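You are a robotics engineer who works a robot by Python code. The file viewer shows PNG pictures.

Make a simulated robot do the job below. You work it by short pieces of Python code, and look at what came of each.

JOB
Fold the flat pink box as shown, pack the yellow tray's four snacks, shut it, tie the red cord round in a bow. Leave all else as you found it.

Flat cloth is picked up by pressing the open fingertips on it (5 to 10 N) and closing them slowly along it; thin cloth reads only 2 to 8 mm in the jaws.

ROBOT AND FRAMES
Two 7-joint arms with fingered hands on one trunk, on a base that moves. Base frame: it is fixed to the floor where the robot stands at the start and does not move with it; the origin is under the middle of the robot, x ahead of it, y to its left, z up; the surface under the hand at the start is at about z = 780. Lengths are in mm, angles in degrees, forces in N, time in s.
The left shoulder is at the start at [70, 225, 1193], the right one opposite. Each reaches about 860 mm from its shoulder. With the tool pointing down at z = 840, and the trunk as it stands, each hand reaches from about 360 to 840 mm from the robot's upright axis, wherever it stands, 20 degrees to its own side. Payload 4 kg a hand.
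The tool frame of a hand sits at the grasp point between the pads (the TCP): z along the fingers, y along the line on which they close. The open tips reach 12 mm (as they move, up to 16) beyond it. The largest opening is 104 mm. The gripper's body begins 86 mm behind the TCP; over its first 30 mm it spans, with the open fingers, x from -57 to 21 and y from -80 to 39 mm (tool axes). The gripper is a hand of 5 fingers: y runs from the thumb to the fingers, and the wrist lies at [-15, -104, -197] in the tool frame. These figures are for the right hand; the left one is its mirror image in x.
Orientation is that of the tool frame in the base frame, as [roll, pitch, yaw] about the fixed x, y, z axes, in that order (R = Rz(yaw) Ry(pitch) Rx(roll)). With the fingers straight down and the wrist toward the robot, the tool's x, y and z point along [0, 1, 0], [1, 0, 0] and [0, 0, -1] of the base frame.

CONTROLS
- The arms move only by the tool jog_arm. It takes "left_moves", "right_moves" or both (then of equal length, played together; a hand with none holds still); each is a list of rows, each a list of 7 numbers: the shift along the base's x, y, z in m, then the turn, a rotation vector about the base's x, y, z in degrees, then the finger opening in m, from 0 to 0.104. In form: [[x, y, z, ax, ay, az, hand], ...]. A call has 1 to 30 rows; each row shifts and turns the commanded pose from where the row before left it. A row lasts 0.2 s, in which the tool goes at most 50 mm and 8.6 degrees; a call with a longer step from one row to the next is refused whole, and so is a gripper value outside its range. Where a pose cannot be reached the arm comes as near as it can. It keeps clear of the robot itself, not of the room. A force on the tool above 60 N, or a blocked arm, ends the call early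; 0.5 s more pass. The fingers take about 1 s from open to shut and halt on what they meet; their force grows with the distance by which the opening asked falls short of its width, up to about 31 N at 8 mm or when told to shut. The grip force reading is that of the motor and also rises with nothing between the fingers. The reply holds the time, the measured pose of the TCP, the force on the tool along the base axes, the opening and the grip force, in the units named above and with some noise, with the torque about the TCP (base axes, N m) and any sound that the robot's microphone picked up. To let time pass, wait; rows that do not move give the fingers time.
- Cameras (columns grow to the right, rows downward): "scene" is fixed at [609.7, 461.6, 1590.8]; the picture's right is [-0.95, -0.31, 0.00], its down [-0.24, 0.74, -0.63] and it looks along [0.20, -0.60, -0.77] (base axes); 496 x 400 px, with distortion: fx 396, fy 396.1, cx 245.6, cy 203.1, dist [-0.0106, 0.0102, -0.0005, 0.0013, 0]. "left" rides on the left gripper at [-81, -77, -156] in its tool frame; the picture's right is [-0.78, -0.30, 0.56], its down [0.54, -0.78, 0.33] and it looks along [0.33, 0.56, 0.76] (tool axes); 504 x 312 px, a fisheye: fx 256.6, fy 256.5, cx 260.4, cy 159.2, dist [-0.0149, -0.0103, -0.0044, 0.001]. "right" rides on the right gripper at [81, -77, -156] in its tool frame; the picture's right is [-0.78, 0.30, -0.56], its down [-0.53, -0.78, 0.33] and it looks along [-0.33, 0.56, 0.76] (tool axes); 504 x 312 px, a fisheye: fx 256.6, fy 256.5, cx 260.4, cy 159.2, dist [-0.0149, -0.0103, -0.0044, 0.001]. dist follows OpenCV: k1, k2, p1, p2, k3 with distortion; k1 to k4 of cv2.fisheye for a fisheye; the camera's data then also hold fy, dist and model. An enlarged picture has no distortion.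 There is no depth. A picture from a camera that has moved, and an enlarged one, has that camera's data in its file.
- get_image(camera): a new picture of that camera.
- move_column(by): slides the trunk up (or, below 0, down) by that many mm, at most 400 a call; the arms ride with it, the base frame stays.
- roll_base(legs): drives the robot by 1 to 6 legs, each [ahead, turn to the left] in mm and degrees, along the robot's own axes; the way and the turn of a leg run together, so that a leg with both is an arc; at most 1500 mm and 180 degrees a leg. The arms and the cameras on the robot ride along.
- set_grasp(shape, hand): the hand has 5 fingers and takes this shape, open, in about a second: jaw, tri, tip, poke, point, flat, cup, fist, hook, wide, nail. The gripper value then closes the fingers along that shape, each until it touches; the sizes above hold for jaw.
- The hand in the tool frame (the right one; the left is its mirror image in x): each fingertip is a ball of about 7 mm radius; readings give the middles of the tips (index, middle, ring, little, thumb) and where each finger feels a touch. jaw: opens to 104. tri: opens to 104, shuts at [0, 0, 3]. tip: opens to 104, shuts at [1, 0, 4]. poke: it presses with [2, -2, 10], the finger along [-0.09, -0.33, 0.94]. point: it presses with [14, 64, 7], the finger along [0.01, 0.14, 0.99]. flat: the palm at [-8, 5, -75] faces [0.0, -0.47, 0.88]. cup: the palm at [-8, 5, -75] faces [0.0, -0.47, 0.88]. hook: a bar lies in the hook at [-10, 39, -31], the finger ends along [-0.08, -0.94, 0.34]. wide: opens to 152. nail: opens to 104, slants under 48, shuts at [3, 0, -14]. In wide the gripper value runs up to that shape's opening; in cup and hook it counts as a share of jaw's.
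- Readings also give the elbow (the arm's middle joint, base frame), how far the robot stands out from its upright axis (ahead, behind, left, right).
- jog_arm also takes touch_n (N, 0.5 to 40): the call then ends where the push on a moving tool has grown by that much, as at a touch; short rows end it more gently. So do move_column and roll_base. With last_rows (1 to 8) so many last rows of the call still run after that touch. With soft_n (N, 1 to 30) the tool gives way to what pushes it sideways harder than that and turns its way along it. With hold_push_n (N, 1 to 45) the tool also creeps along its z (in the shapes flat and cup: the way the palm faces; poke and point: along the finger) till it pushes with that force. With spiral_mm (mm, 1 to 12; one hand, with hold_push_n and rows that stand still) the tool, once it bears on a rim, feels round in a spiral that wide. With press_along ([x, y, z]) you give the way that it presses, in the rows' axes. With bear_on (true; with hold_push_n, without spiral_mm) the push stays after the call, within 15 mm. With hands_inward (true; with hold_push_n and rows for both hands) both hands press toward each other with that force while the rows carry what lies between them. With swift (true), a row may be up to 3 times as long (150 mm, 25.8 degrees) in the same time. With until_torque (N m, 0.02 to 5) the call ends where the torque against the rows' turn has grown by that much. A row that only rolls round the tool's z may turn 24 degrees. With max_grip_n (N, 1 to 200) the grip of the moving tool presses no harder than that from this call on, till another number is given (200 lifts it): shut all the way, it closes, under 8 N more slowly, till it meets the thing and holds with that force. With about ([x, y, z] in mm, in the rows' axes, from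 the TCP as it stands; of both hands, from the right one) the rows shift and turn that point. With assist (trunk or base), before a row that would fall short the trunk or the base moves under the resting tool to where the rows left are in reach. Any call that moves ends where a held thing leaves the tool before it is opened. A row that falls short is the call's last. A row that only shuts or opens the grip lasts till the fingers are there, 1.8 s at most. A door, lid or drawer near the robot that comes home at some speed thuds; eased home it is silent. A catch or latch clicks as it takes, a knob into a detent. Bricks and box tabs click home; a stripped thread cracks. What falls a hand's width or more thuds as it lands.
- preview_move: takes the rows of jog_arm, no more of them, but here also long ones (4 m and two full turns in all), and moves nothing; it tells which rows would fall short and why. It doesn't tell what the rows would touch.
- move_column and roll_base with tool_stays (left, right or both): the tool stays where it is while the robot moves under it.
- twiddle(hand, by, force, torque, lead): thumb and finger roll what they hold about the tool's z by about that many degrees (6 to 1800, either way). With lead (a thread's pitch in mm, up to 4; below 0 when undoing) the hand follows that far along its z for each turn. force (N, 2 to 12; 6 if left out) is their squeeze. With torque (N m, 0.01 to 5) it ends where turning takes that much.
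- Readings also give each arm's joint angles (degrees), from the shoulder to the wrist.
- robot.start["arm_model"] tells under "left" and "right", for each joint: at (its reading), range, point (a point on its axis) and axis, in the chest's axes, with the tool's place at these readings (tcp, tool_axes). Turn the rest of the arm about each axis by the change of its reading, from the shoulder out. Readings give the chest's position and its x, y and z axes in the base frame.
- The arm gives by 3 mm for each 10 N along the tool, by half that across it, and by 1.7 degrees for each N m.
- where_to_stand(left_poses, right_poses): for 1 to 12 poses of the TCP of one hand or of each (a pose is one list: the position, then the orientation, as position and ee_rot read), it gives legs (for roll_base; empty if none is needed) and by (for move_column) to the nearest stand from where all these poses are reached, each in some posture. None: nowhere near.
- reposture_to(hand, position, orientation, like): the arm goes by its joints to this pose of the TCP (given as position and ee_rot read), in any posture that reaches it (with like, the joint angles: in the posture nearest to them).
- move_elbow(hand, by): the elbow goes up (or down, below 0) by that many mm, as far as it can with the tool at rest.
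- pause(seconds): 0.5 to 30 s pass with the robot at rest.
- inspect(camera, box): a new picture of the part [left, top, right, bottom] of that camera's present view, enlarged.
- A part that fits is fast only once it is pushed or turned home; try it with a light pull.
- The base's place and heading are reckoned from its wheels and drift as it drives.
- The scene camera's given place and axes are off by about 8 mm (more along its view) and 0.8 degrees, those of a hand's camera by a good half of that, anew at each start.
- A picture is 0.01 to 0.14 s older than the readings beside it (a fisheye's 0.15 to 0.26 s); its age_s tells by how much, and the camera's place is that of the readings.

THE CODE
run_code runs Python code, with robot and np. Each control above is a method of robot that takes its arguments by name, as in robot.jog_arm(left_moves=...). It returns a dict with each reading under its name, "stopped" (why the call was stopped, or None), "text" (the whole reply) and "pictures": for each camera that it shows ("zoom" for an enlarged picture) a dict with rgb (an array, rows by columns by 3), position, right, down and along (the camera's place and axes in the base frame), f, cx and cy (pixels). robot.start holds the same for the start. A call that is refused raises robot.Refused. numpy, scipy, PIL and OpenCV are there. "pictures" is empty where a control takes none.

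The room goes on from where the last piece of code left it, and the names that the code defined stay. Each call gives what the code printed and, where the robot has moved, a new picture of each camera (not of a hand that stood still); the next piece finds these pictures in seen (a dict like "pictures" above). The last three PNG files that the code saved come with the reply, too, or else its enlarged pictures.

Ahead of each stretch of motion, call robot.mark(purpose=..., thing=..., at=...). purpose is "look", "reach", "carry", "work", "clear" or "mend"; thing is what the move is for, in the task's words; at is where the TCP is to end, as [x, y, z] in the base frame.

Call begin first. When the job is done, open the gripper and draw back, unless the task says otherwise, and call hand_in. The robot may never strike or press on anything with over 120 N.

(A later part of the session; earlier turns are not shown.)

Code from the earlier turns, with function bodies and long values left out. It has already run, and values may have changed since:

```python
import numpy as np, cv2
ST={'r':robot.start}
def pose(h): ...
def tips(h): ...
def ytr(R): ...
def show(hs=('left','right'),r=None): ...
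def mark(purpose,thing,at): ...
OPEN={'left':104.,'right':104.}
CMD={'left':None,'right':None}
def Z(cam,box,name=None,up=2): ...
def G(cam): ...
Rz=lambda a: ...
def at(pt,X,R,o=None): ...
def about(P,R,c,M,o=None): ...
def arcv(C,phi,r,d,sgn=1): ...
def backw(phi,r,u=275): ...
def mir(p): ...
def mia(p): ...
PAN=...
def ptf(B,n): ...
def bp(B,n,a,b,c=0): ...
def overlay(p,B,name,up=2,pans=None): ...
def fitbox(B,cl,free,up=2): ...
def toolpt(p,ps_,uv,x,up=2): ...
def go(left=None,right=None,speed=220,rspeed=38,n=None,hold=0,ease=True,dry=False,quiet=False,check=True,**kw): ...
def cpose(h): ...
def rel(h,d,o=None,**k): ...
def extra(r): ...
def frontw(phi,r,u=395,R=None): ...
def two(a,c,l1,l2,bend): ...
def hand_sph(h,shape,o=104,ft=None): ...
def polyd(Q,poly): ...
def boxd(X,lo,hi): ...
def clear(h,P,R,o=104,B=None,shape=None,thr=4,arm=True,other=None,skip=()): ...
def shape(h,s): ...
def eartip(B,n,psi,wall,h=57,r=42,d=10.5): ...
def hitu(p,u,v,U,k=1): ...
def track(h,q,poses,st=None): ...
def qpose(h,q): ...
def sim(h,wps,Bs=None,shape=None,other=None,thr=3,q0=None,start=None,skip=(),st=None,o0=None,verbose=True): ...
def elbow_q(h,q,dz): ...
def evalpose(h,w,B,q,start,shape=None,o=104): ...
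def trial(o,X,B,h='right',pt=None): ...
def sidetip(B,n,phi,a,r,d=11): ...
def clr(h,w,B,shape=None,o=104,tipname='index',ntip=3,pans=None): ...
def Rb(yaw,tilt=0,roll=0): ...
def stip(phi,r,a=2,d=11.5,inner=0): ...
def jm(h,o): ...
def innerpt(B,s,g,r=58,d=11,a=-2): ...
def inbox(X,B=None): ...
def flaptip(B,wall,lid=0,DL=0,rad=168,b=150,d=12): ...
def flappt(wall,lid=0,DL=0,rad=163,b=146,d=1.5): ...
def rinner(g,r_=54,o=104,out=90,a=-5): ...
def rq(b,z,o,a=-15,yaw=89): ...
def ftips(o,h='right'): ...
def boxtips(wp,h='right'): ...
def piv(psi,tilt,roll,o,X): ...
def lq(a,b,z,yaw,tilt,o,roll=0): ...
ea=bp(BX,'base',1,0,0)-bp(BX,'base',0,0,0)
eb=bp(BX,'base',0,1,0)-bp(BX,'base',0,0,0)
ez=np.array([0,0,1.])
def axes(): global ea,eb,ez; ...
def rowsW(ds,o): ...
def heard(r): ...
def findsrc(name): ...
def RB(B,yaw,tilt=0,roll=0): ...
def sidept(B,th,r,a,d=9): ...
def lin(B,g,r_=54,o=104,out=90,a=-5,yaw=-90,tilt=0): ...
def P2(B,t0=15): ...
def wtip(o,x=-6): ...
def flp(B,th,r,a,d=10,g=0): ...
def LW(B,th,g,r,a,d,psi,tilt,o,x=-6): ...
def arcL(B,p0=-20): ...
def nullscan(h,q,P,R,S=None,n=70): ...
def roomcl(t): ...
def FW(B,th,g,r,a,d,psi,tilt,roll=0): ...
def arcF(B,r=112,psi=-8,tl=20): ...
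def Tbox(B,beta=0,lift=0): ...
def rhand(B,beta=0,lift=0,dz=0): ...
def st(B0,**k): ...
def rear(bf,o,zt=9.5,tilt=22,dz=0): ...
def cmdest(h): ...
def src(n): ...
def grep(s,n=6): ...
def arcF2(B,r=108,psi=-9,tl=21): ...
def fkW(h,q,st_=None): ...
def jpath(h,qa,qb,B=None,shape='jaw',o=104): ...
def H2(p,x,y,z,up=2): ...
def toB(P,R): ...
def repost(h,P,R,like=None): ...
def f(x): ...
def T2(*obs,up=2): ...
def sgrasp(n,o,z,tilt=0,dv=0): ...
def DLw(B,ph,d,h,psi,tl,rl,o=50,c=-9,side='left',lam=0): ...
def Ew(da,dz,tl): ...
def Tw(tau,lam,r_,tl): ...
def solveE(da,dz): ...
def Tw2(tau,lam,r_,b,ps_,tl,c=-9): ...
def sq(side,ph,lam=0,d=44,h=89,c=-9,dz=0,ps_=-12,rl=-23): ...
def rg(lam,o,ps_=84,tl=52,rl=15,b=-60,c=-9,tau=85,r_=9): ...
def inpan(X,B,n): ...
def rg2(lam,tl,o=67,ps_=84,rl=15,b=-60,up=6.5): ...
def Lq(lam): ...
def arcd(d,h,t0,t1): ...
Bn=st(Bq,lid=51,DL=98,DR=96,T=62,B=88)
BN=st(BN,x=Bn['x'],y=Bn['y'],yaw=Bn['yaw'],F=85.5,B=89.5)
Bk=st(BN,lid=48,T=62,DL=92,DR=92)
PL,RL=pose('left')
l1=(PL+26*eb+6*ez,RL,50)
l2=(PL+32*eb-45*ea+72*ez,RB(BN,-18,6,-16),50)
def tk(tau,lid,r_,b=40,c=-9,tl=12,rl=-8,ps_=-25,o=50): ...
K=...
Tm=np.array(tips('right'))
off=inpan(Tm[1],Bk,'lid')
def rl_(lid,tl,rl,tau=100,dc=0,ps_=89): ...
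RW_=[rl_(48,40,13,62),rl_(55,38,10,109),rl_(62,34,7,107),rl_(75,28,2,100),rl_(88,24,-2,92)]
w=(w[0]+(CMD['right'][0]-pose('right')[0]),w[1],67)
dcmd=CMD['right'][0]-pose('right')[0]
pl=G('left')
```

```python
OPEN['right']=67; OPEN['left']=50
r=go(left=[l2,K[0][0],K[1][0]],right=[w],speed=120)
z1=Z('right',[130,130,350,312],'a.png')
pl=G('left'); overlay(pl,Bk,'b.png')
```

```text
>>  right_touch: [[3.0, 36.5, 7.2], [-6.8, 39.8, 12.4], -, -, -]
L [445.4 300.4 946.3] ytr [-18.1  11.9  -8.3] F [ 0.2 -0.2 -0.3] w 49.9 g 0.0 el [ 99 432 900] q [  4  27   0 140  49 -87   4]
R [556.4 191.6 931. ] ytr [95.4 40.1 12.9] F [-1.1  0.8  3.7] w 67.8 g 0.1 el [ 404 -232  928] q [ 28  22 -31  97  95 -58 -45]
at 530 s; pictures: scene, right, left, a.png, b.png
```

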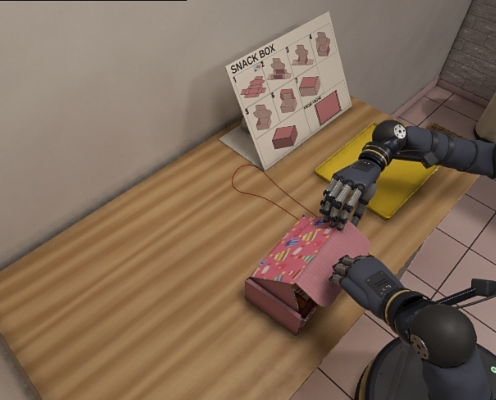

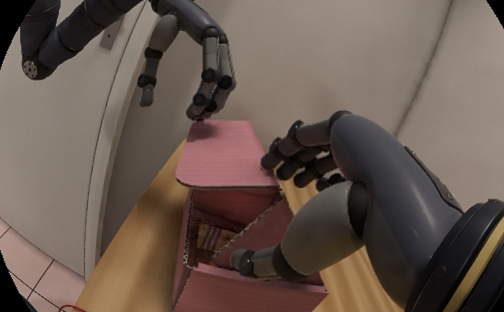

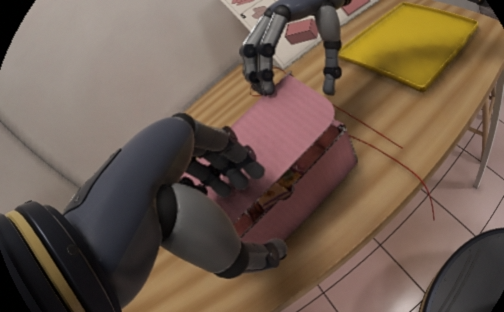

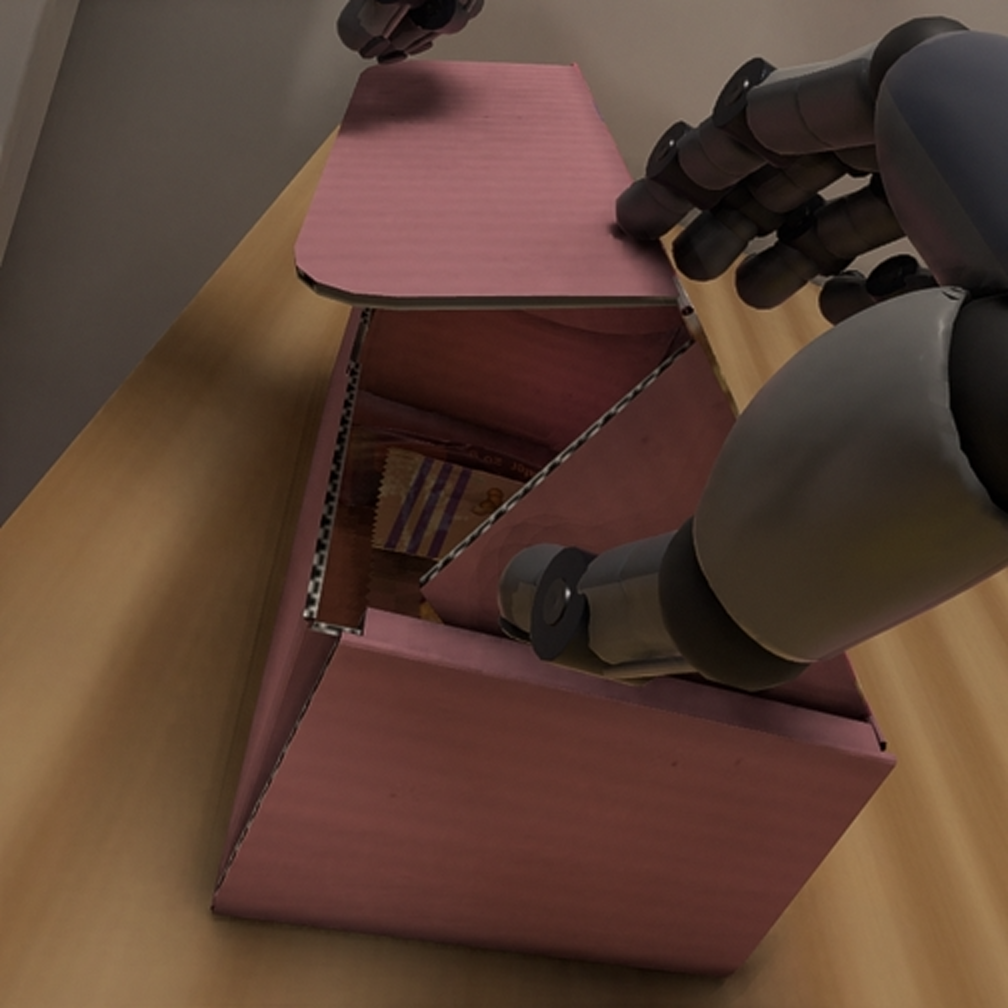

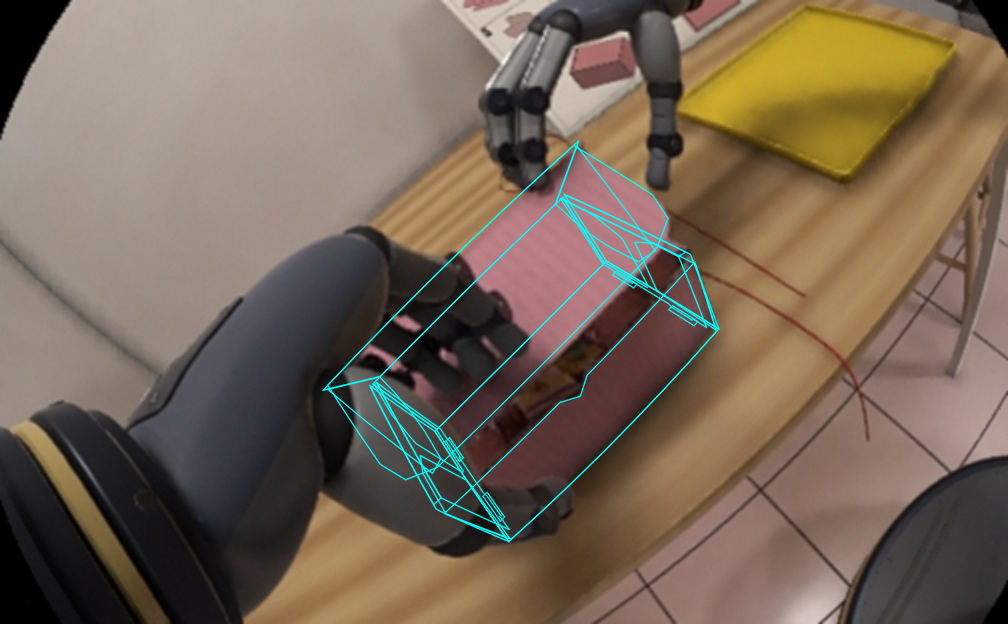

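```python
show()
for n in ['go','tk','rl_','at','cmdest','sim','ori','RB']:
    try: src(n)
    except Exception as e: print(n,e)
for i,k in enumerate(K): print('K',i,np.round(k[0][0],1),np.round(ytr(k[0][1]),1),k[0][2:],k[1:])
for i,k in enumerate(RW_): print('R',i,np.round(k[0][0],1),np.round(ytr(k[0][1]),1),k[0][2:],k[1:])
```

```text
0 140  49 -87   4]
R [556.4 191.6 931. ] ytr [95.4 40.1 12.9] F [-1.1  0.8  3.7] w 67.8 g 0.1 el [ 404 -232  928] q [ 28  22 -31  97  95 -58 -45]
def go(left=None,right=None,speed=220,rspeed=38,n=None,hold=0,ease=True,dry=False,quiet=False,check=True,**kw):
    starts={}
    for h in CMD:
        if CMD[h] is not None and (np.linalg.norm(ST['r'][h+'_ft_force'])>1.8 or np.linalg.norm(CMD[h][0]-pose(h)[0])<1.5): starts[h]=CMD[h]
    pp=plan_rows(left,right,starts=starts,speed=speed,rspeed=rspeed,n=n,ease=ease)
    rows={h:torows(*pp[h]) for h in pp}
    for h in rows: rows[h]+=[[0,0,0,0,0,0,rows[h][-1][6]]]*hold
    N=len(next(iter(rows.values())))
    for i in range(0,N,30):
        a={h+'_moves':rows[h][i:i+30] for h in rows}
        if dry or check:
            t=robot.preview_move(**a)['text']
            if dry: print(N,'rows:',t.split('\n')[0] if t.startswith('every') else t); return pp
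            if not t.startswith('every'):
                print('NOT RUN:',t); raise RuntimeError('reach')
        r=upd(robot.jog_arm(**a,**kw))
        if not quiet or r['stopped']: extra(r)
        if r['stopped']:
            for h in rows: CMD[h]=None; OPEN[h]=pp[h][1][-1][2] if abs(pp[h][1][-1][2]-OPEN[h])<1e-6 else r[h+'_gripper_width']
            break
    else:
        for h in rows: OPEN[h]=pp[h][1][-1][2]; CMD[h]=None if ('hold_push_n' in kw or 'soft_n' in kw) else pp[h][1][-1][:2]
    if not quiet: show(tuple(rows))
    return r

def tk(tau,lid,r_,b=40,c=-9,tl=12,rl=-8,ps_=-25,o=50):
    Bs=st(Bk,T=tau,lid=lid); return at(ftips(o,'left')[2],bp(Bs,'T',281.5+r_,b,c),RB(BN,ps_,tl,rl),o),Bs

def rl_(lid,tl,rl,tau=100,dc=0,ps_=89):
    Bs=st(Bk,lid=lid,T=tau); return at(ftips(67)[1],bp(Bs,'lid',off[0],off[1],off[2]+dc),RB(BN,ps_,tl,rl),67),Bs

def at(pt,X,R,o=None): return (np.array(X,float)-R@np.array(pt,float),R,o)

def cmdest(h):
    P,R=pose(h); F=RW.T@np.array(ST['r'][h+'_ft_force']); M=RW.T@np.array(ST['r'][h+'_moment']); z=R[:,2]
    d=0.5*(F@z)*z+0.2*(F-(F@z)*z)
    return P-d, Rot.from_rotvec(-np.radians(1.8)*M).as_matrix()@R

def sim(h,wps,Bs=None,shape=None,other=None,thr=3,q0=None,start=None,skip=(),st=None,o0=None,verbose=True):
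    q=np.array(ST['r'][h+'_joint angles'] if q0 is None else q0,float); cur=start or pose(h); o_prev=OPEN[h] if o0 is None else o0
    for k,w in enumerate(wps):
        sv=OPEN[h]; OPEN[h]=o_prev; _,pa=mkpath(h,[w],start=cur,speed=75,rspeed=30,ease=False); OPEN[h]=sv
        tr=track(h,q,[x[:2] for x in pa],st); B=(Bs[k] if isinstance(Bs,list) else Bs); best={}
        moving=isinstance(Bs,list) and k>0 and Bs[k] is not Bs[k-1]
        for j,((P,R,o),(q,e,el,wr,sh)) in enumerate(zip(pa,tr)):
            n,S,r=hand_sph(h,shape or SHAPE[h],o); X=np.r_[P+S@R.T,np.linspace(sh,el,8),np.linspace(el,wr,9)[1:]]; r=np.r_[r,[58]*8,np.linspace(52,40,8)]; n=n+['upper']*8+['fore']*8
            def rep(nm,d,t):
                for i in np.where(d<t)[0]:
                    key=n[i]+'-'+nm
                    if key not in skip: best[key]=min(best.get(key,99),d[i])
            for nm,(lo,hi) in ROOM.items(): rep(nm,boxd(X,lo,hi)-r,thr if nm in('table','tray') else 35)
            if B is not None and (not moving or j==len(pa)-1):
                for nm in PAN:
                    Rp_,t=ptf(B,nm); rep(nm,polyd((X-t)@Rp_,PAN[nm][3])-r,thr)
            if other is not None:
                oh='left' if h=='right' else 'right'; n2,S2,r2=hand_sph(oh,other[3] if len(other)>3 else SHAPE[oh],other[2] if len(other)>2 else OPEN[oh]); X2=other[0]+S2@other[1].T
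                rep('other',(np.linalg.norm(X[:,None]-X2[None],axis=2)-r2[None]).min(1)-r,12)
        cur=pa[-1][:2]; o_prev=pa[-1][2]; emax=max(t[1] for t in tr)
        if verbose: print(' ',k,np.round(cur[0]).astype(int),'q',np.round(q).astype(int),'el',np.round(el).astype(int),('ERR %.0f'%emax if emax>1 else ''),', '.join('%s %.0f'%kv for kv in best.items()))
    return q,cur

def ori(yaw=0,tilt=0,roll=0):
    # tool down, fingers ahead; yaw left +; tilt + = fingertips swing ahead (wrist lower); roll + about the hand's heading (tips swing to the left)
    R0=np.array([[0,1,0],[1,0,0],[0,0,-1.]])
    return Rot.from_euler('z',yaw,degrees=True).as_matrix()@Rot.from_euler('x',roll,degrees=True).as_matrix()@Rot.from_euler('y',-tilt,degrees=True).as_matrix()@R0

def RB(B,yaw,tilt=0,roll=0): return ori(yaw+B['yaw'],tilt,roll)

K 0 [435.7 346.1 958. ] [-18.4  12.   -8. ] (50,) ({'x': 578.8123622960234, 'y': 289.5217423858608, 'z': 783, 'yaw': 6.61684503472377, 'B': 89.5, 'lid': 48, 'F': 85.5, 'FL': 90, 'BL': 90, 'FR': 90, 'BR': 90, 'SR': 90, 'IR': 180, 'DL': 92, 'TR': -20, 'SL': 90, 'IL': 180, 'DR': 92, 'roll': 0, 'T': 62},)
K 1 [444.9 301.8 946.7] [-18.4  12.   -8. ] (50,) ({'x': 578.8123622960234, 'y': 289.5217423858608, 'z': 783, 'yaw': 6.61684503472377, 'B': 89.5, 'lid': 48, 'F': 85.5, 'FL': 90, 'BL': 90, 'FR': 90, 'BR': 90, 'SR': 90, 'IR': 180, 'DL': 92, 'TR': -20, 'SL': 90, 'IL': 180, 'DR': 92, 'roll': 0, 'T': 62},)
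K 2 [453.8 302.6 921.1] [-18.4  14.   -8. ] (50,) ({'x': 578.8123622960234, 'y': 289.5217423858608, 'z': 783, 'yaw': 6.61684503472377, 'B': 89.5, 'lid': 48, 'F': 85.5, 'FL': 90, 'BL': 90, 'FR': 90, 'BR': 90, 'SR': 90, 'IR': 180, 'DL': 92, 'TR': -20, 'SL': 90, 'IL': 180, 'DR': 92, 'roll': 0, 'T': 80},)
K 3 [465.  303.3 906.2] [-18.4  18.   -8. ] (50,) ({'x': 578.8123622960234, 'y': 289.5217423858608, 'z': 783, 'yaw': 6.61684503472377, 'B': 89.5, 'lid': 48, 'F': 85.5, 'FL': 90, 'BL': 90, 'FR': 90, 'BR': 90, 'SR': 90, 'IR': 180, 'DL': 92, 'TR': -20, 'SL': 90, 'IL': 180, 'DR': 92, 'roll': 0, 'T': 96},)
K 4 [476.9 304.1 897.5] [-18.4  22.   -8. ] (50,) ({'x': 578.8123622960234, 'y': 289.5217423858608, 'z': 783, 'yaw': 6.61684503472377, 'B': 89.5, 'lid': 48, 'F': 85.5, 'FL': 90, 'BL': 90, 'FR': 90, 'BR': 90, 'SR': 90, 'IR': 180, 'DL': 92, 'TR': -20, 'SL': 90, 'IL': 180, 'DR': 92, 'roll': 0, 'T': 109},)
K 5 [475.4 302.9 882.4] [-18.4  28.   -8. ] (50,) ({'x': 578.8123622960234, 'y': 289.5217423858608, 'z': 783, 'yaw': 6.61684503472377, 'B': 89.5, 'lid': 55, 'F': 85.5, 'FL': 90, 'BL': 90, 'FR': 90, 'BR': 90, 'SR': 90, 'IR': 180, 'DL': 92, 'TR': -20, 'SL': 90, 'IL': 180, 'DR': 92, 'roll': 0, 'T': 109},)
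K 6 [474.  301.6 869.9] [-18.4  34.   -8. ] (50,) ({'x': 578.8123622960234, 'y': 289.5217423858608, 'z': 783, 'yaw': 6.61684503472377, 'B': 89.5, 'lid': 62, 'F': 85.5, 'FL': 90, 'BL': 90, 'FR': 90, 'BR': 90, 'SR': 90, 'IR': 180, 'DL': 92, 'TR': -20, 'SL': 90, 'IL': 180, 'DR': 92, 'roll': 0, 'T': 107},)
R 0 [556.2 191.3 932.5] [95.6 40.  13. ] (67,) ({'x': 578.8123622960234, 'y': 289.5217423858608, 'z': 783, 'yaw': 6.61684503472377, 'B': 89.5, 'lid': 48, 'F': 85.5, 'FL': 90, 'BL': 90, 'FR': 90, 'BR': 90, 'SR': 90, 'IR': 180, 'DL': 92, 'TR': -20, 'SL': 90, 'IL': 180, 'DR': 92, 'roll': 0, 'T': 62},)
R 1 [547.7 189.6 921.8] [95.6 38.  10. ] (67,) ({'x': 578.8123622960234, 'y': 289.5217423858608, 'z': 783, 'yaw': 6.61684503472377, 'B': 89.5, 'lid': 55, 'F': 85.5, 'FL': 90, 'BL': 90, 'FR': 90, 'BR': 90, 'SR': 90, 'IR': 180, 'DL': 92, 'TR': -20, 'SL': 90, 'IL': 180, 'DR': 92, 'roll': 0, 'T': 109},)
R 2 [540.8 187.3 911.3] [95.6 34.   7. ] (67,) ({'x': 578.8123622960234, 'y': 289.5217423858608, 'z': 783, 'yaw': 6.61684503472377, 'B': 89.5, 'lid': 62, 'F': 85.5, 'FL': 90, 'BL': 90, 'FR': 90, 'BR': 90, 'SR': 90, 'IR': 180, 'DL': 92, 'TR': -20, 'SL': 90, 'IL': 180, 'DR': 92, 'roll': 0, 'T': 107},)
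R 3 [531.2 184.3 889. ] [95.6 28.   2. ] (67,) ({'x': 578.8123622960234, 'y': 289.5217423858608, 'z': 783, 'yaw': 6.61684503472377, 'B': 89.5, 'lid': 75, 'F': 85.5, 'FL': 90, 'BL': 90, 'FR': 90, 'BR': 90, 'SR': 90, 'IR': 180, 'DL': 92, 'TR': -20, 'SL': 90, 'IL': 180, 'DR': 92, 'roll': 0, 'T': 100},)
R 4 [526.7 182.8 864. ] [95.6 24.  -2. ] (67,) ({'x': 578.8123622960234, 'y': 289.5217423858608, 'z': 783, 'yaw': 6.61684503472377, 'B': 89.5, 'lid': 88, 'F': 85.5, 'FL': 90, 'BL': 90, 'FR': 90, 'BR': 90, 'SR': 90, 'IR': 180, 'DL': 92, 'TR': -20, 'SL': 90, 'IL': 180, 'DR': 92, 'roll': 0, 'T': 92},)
at 530 s; pictures: none, as the robot has not moved
```

```python
for n in ['Z','G','overlay']: src(n)
p1=Z('scene',[150,60,330,205],'a.png')
p2=Z('left',[60,20,440,290],'b.png')
p3=Z('right',[60,20,440,290],'c.png')
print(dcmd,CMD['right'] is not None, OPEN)
```

```text
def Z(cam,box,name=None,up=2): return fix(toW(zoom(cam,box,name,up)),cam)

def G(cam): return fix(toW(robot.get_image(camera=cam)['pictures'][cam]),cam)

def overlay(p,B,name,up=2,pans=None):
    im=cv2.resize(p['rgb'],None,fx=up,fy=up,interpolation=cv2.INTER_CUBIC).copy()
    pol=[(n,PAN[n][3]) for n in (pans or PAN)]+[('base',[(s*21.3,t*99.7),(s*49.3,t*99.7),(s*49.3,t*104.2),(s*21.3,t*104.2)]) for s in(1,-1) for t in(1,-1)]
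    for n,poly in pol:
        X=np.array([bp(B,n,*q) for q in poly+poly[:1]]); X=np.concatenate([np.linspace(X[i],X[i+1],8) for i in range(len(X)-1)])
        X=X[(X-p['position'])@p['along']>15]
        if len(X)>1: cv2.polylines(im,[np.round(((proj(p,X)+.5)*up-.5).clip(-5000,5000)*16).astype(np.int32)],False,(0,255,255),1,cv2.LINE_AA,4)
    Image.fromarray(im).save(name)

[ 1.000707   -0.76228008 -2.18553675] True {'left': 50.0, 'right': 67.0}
at 530 s; pictures: a.png, b.png, c.png
```

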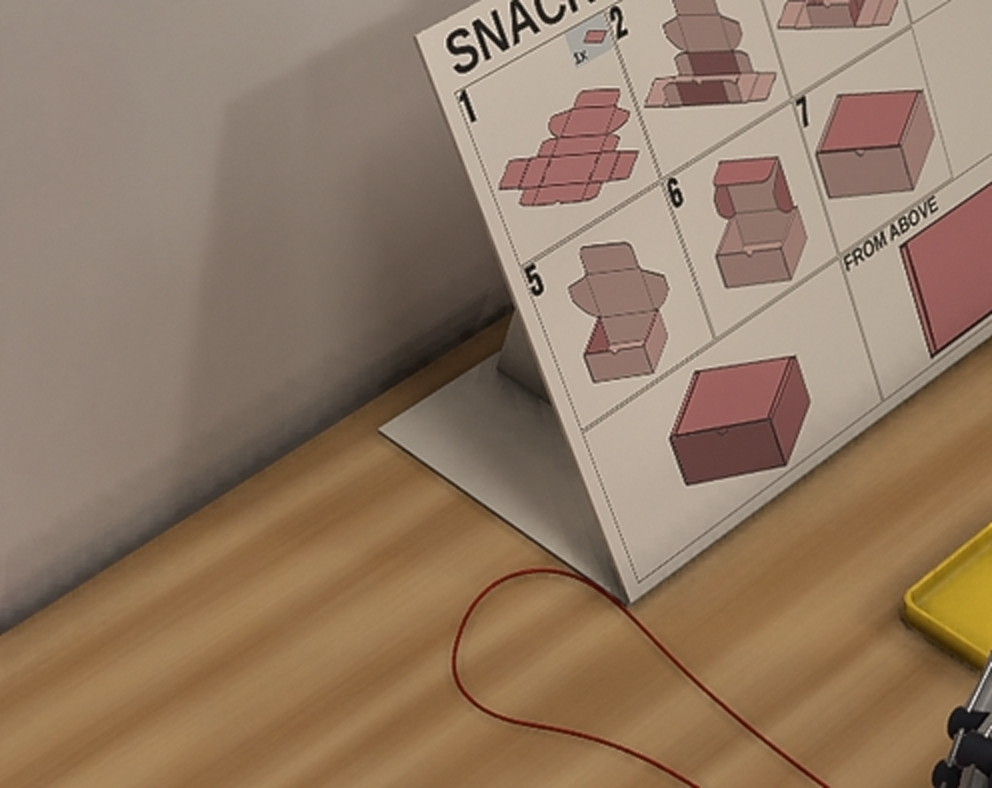

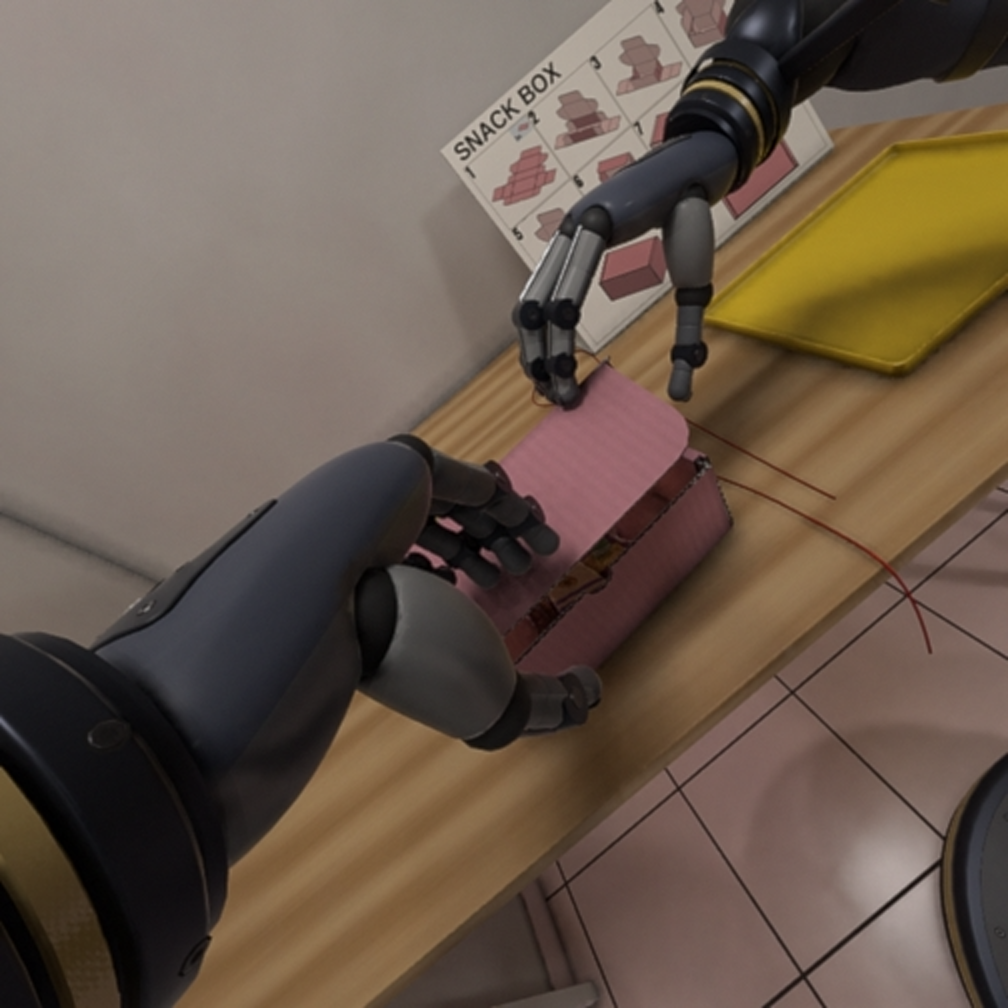

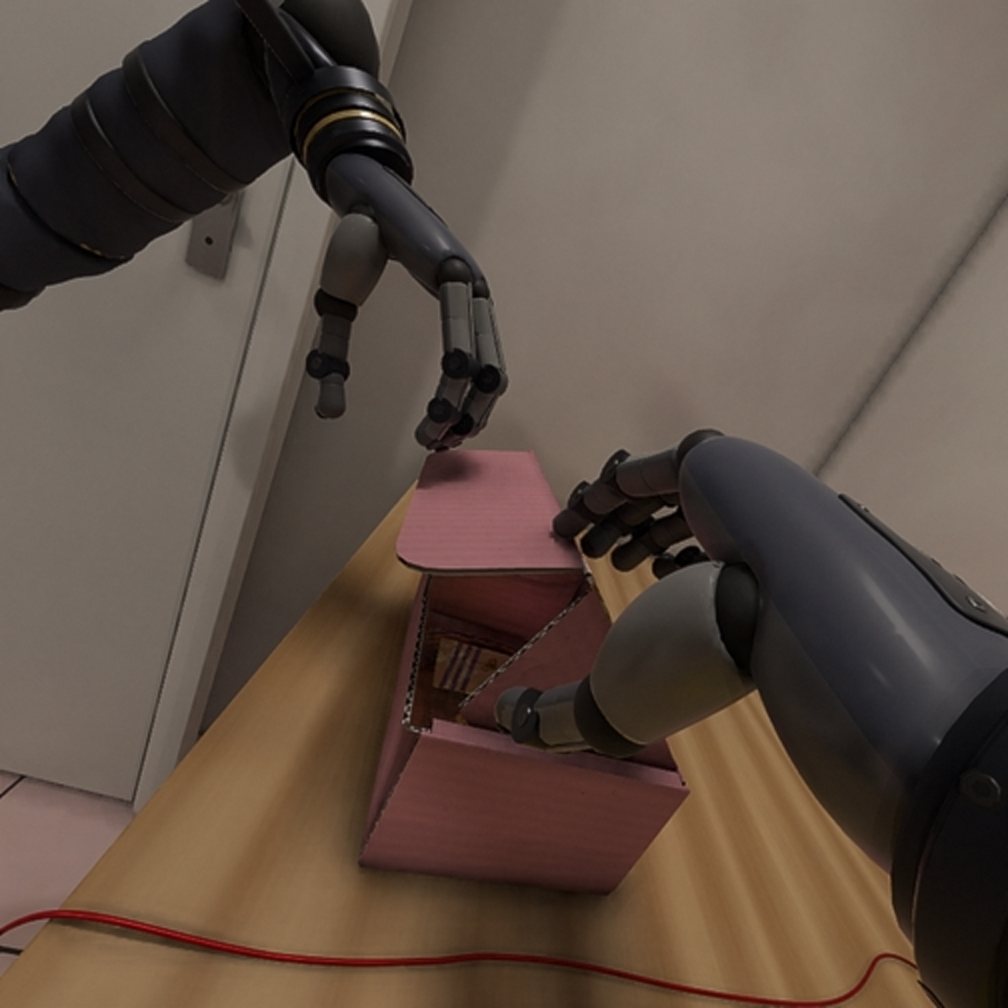

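```python
mark('work','tuck flap of the box lid',K[4][0][0])
r=go(left=[K[2][0],K[3][0],K[4][0]],speed=50,rspeed=20)
show()
p2=Z('left',[180,90,380,240],'b.png')
p3=Z('right',[160,100,360,270],'c.png')
```

```text
>>  left_touch: [-, -, [30.6, 31.6, 7.9], -, -] | right_touch: [-, [-6.2, 41.9, 12.7], -, -, -]
L [477.1 306.1 898.7] ytr [-18.7  22.2  -7.8] F [-1.3  0.1  0.7] w 49.9 g 0.0 el [ 49 393 890] q [ -6  23   1 132  48 -65 -11]
L [477.1 306.1 898.7] ytr [-18.7  22.2  -7.8] F [-1.3  0.1  0.7] w 49.9 g 0.0 el [ 49 393 890] q [ -6  23   1 132  48 -65 -11]
R [558.2 191.5 929.8] ytr [95.1 39.9 12.9] F [ 0.6 -0.7  1.9] w 70.4 g 0.1 el [ 404 -232  928] q [ 28  22 -31  97  94 -58 -45]
at 532 s; pictures: scene, left, b.png, c.png
```

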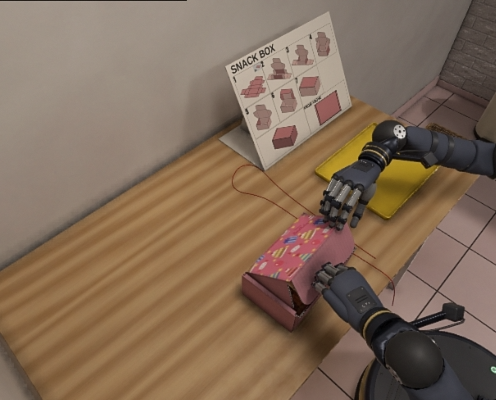

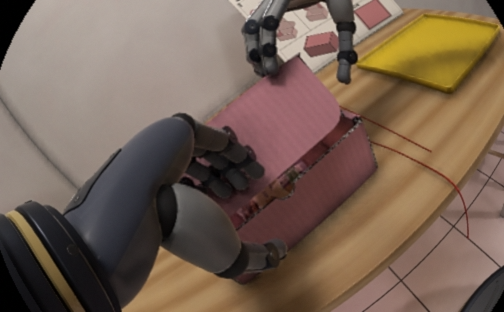

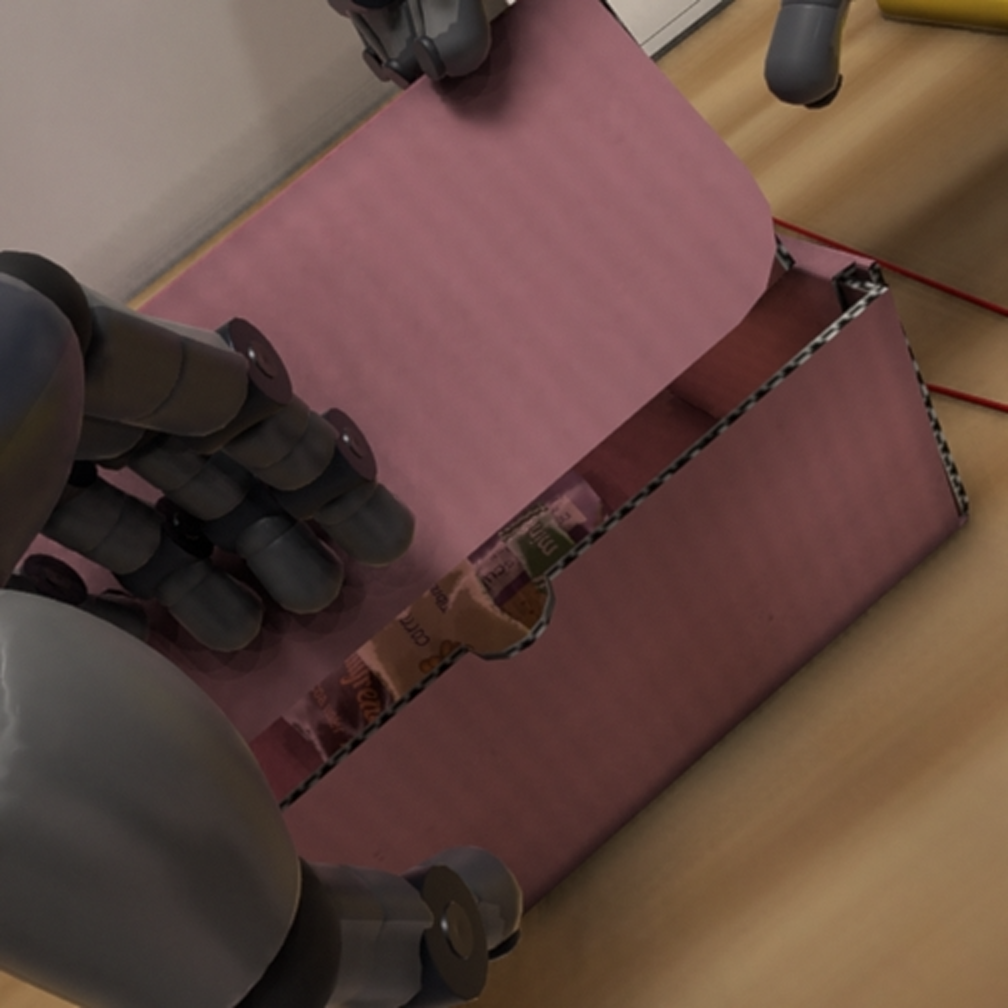

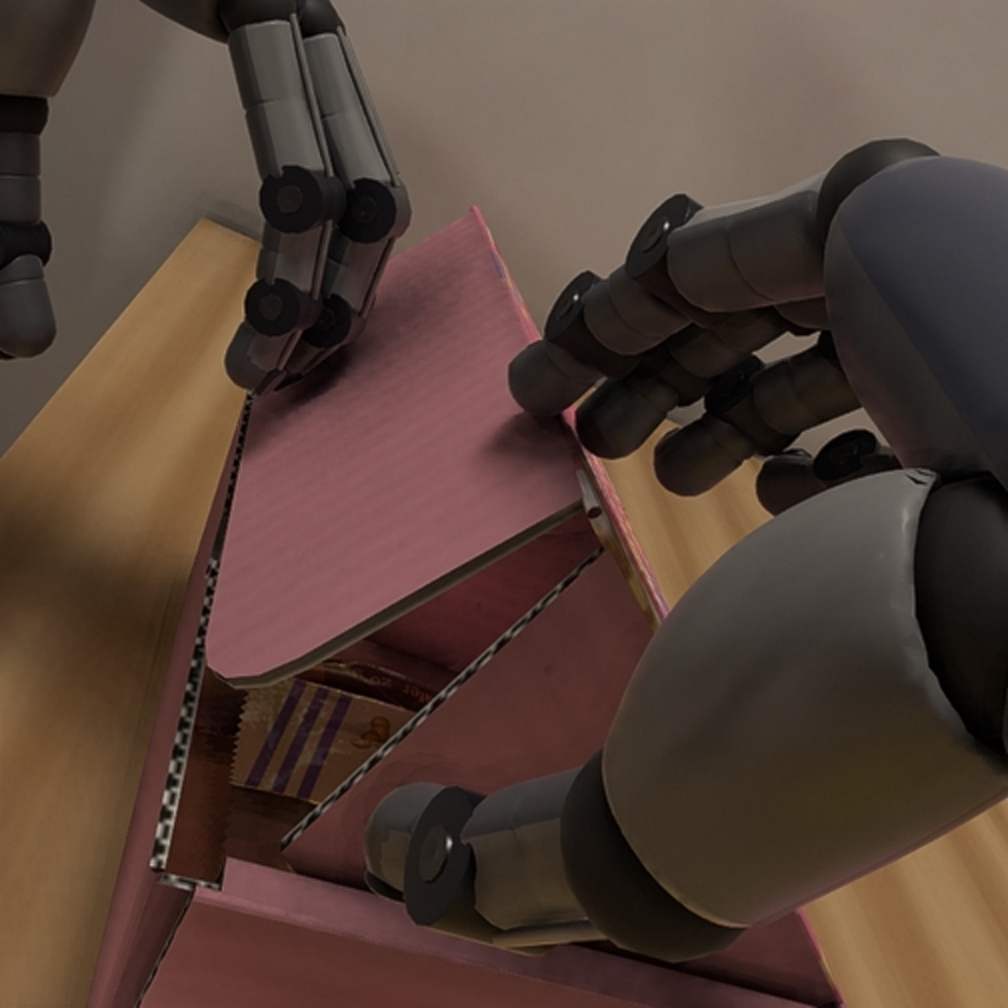

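```python
src('fitbox')
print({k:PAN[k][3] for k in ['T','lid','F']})
Bs=st(Bk,lid=48,T=105)
overlay(p2,Bs,'b.png',pans=['T','lid','F','SR']); overlay(p3,Bs,'c.png',pans=['T','lid','F','SR','DR'])
p1=Z('scene',[225,190,375,335],'a.png'); overlay(p1,Bs,'a.png',pans=['T','lid','F','SL','DL'])
```

```text
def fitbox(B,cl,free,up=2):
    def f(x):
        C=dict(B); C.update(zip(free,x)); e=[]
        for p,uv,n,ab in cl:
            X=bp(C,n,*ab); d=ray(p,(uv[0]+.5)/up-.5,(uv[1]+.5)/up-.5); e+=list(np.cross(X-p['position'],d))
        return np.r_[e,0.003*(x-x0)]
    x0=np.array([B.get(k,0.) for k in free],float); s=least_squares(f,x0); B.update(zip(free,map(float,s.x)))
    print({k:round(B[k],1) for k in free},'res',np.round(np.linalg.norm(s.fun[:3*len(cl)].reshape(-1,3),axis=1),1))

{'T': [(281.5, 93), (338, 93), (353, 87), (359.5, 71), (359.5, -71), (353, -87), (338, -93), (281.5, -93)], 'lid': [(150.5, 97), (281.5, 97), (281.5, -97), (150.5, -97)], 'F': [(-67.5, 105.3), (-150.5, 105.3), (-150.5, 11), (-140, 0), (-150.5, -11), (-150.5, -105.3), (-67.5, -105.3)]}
at 533 s; pictures: b.png, c.png, a.png
```

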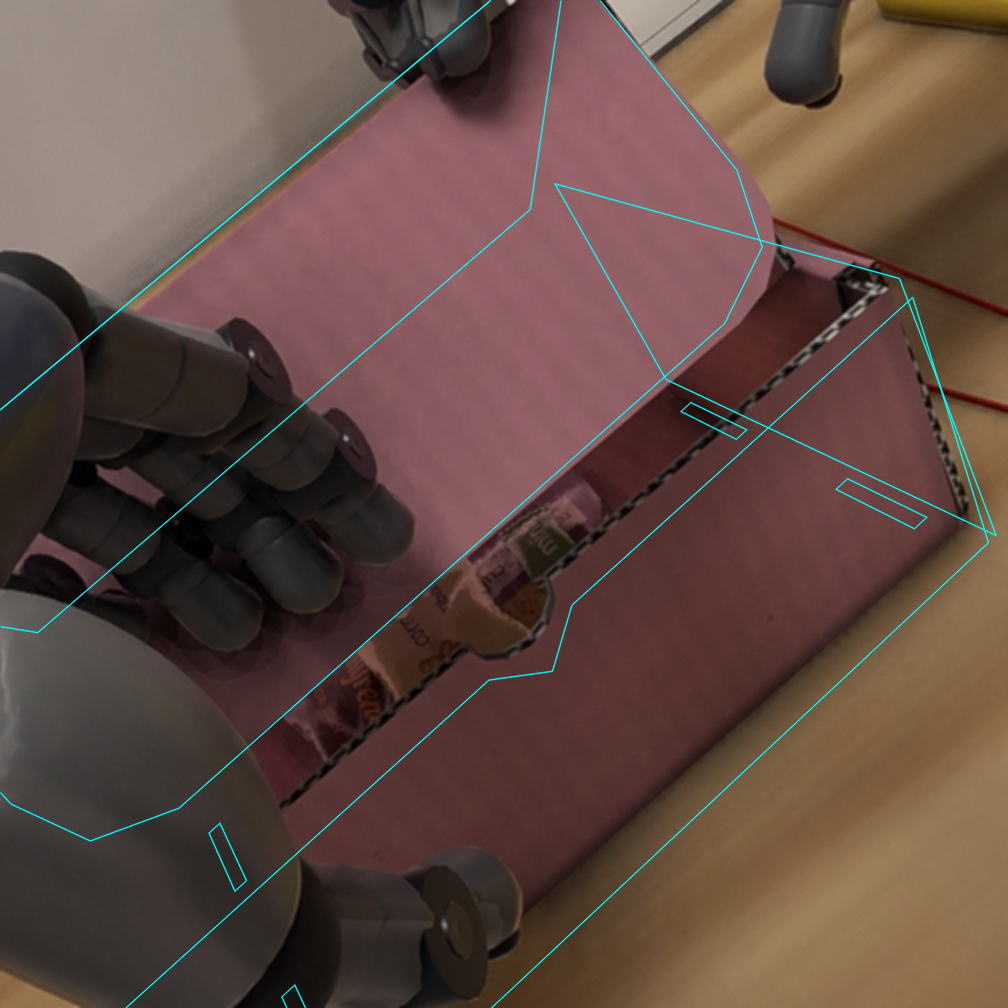

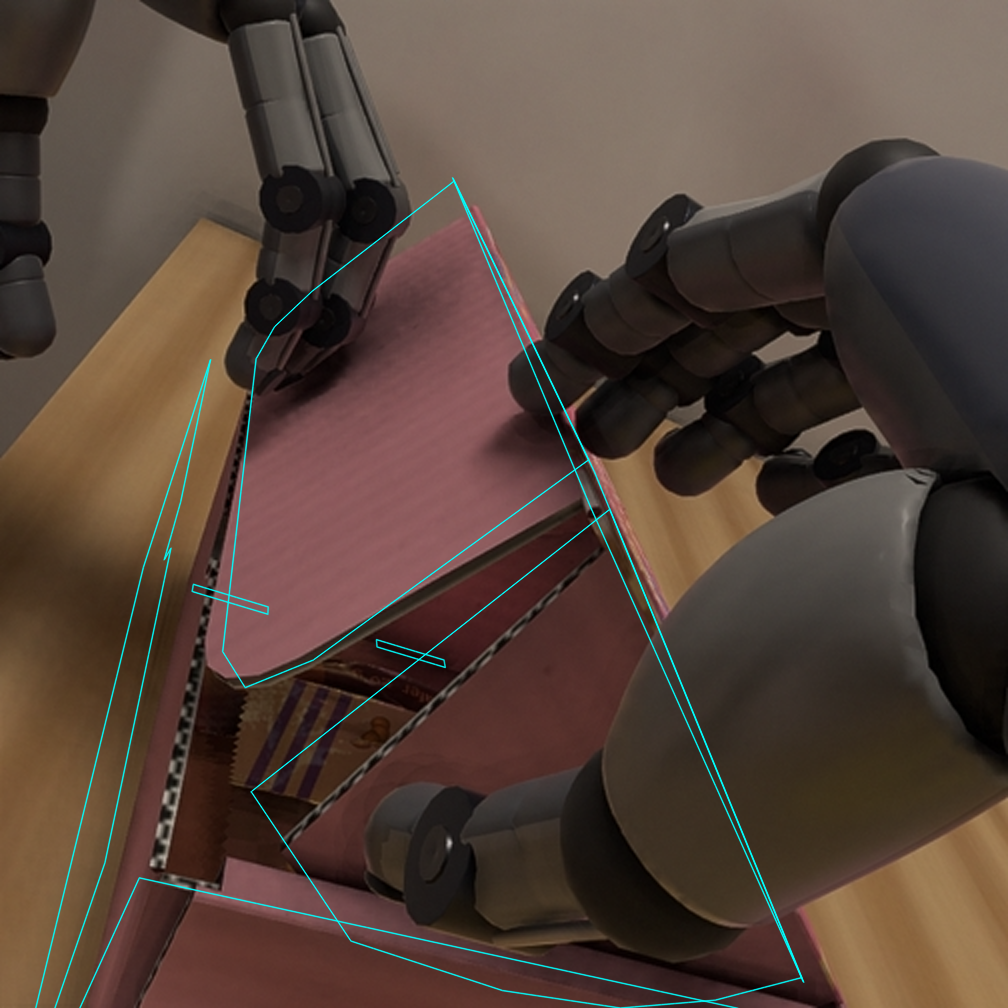

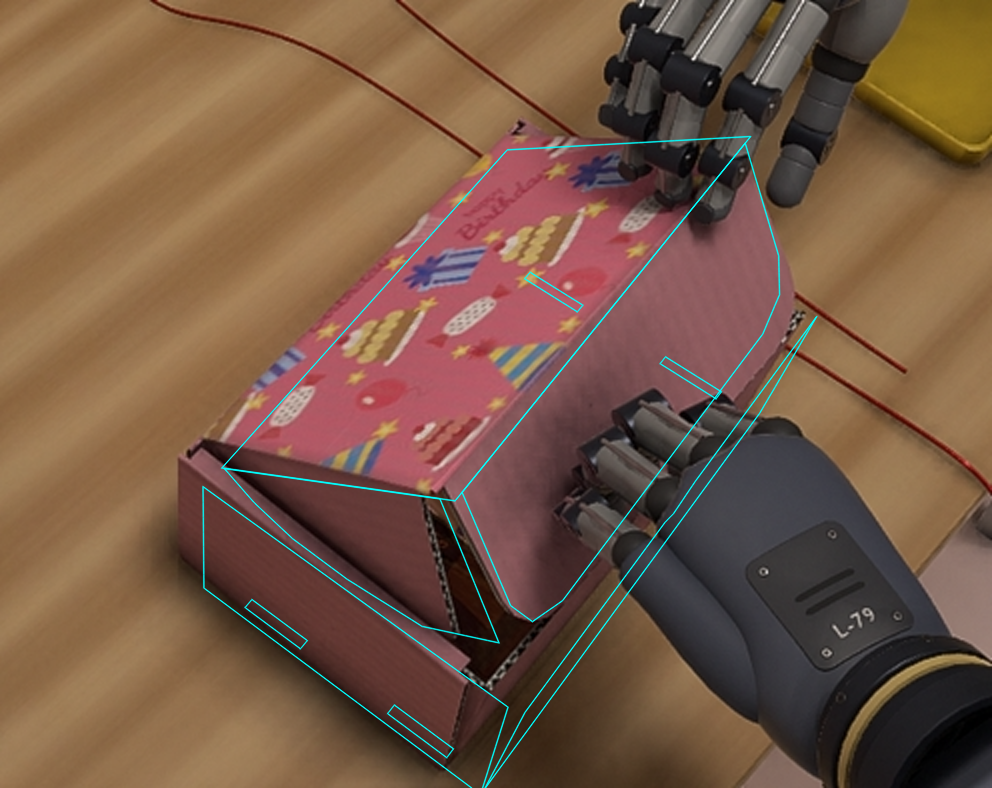

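```python
Bs=st(Bk,lid=50,T=100)
cl=[(p1,(445,765),'base',(-67.5,108)),(p1,(181,557),'base',(67.5,108)),(p1,(800,312),'F',(-150.5,-105.3)),(p1,(437,490),'lid',(281.5,97)),
(p2,(883,290),'F',(-150.5,-105.3)),(p2,(966,515),'F',(-67.5,-105.3)),(p2,(470,648),'F',(-150.5,11)),(p2,(552,575),'F',(-150.5,-11)),(p2,(738,322),'T',(359.5,-71)),
(p3,(158,868),'F',(-150.5,-105.3)),(p3,(475,207),'lid',(281.5,97)),(p3,(585,502),'T',(281.5,-93)),(p3,(240,685),'T',(353,-87)),(p3,(207,660),'T',(359.5,-71))]
fitbox(Bs,cl,['x','y','yaw','lid','T','F'])
for n,ab in [('T',(359.5,0)),('T',(359.5,71)),('F',(-150.5,0)),('lid',(281.5,0))]: print(n,np.round(inbox(Bs,bp(Bs,n,*ab)),1))
print(np.round([inpan(Bs,'T',t) for t in tips('left')],1)); print(np.round([inpan(Bs,'lid',t) for t in tips('right')],1))
overlay(p3,Bs,'c.png',pans=['T','lid','F','SR','DR']); overlay(p1,Bs,'a.png',pans=['T','lid','F','SL','DL'])
```

```text
{'x': 591.1, 'y': 287.8, 'yaw': 4.9, 'lid': 51.3, 'T': 95.5, 'F': 84.4} res [1.5 0.5 2.8 1.9 1.  2.8 0.9 1.3 1.3 1.8 0.5 2.1 2.5 0.6]
Traceback (most recent call last):
  File "code262", line 7, in <module>
    for n,ab in [('T',(359.5,0)),('T',(359.5,71)),('F',(-150.5,0)),('lid',(281.5,0))]: print(n,np.round(inbox(Bs,bp(Bs,n,*ab)),1))
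                                                                                                        ~~~~~^^^^^^^^^^^^^^^^^
  File "code81", line 3, in inbox
    R_,t_=ptf(B or BX,'base'); return np.round((np.array(X)-t_)@R_,1)
              ^^^^^^^
ValueError: The truth value of an array with more than one element is ambiguous. Use a.any() or a.all()
at 533 s; pictures: none, as the robot has not moved
```

```python
src('inpan'); src('tips')
for n,ab in [('T',(359.5,0)),('T',(359.5,71)),('F',(-150.5,0)),('lid',(281.5,0))]: print(n,inbox(bp(Bs,n,*ab),Bs))
print(inbox(tips('left'),Bs)); print(inbox(tips('right'),Bs))
for lid in (51,55,60,65,70,80,90):
    for T in (95,100,105,110):
        print(lid,T,inbox(bp(st(Bs,lid=lid,T=T),'T',359.5,0),Bs),end=' | ')
    print()
overlay(p3,Bs,'c.png',pans=['T','lid','F','SR','DR'])
```

```text
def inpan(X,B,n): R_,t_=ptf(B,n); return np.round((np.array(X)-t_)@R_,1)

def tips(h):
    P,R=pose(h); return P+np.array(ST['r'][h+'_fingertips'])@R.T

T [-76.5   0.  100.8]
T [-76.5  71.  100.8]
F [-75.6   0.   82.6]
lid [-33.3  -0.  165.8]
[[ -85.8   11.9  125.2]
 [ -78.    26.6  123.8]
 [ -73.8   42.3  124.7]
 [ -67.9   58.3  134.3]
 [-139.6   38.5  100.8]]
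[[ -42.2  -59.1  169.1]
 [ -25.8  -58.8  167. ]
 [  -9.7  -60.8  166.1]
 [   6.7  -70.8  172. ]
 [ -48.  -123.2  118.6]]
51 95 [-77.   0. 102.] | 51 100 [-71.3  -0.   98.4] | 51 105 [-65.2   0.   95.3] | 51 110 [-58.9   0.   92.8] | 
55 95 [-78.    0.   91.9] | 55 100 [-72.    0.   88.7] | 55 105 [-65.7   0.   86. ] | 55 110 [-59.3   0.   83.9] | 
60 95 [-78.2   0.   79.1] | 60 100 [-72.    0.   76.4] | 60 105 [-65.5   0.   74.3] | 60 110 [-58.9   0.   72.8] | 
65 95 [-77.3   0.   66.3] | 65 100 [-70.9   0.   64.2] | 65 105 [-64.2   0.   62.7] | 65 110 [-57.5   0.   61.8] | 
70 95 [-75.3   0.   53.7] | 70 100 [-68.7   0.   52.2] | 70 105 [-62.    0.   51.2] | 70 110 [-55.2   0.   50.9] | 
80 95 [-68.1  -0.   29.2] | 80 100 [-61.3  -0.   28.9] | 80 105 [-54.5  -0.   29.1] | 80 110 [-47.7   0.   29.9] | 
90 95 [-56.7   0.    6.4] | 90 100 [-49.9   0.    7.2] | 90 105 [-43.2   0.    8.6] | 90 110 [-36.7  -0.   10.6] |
at 533 s; pictures: c.png
```

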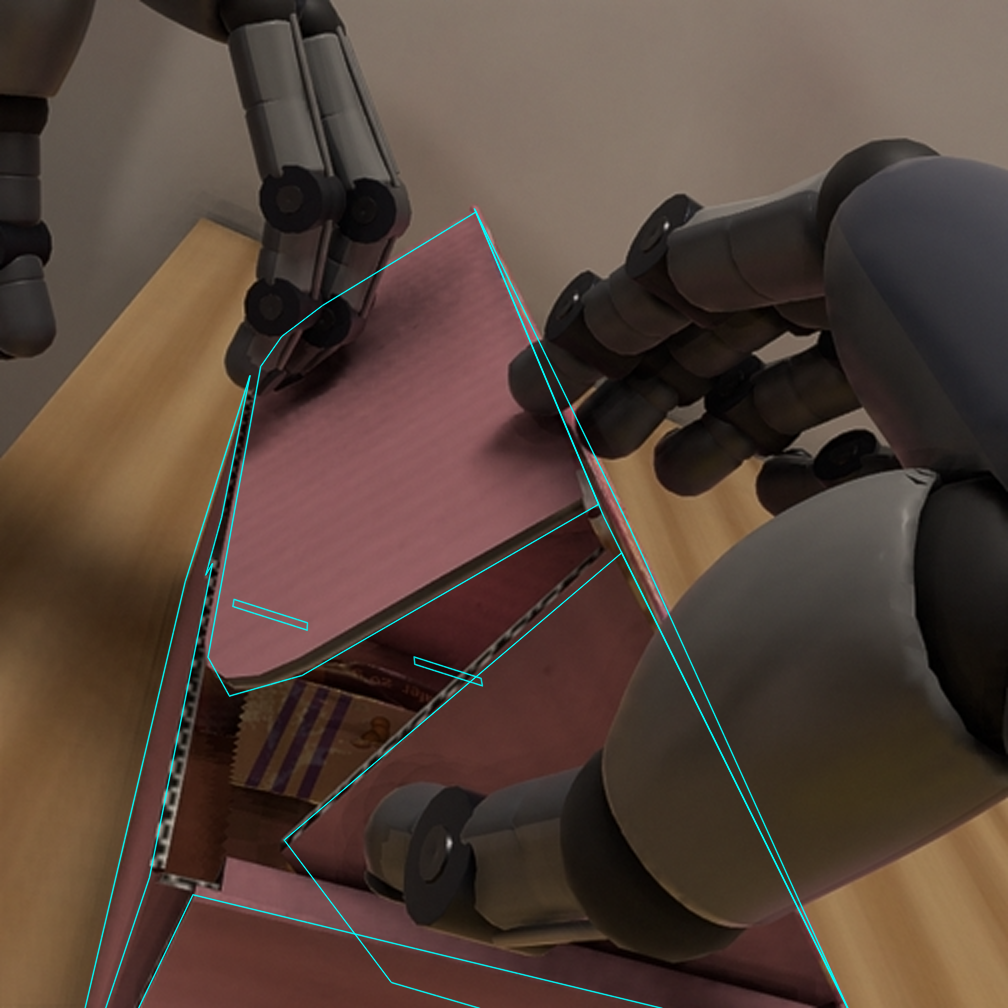

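```python
BN=st(BN,x=Bs['x'],y=Bs['y'],yaw=Bs['yaw'],F=Bs['F']); Bk=st(Bs)
tl_=inpan(tips('left')[2],Bs,'T'); tr_=inpan(tips('right')[1],Bs,'lid'); print(tl_,tr_)
PL,RL=pose('left'); PR,RR=pose('right')
def Lp(lid,T,dr=0,R=None): 
    R=RL if R is None else R
    return at(np.array(ST['r']['left_fingertips'])[2],bp(st(Bs,lid=lid,T=T),'T',tl_[0]+dr,tl_[1],tl_[2]),R,50)
w=Lp(51.5,107,2); print(np.round(w[0]-PL,1))
sim('left',[w],st(Bs,T=107))
r=go(left=[w],speed=25); show()
p2=Z('left',[180,90,380,240],'b.png')
p3=Z('right',[160,100,360,270],'c.png')
```

```text
[338.1  42.3 -10.9] [276.5 -58.8  -5.7]
[ 8.1  0.7 -9.5]
  0 [485 307 889] q [ -5  23  -1 129  47 -64 -12] el [ 57 393 888]  ring-T -1, little-T 3
  >>  left_touch: [-, -, [31.4, 38.1, 4.4], -, -] | right_touch: [-, [-6.7, 39.9, 12.3], -, -, -]
L [483.9 306.5 888.3] ytr [-18.7  22.2  -7.8] F [-0.5  0.4  1.5] w 49.9 g 0.0 el [ 56 397 888] q [ -6  23   0 130  47 -64 -12]
L [483.9 306.5 888.3] ytr [-18.7  22.2  -7.8] F [-0.5  0.4  1.5] w 49.9 g 0.0 el [ 56 397 888] q [ -6  23   0 130  47 -64 -12]
R [557.8 191.6 929.6] ytr [95.2 39.8 13. ] F [ 1.2 -0.8 -0.2] w 68.5 g 0.1 el [ 404 -232  928] q [ 28  22 -31  97  94 -58 -45]
at 534 s; pictures: scene, left, b.png, c.png
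```

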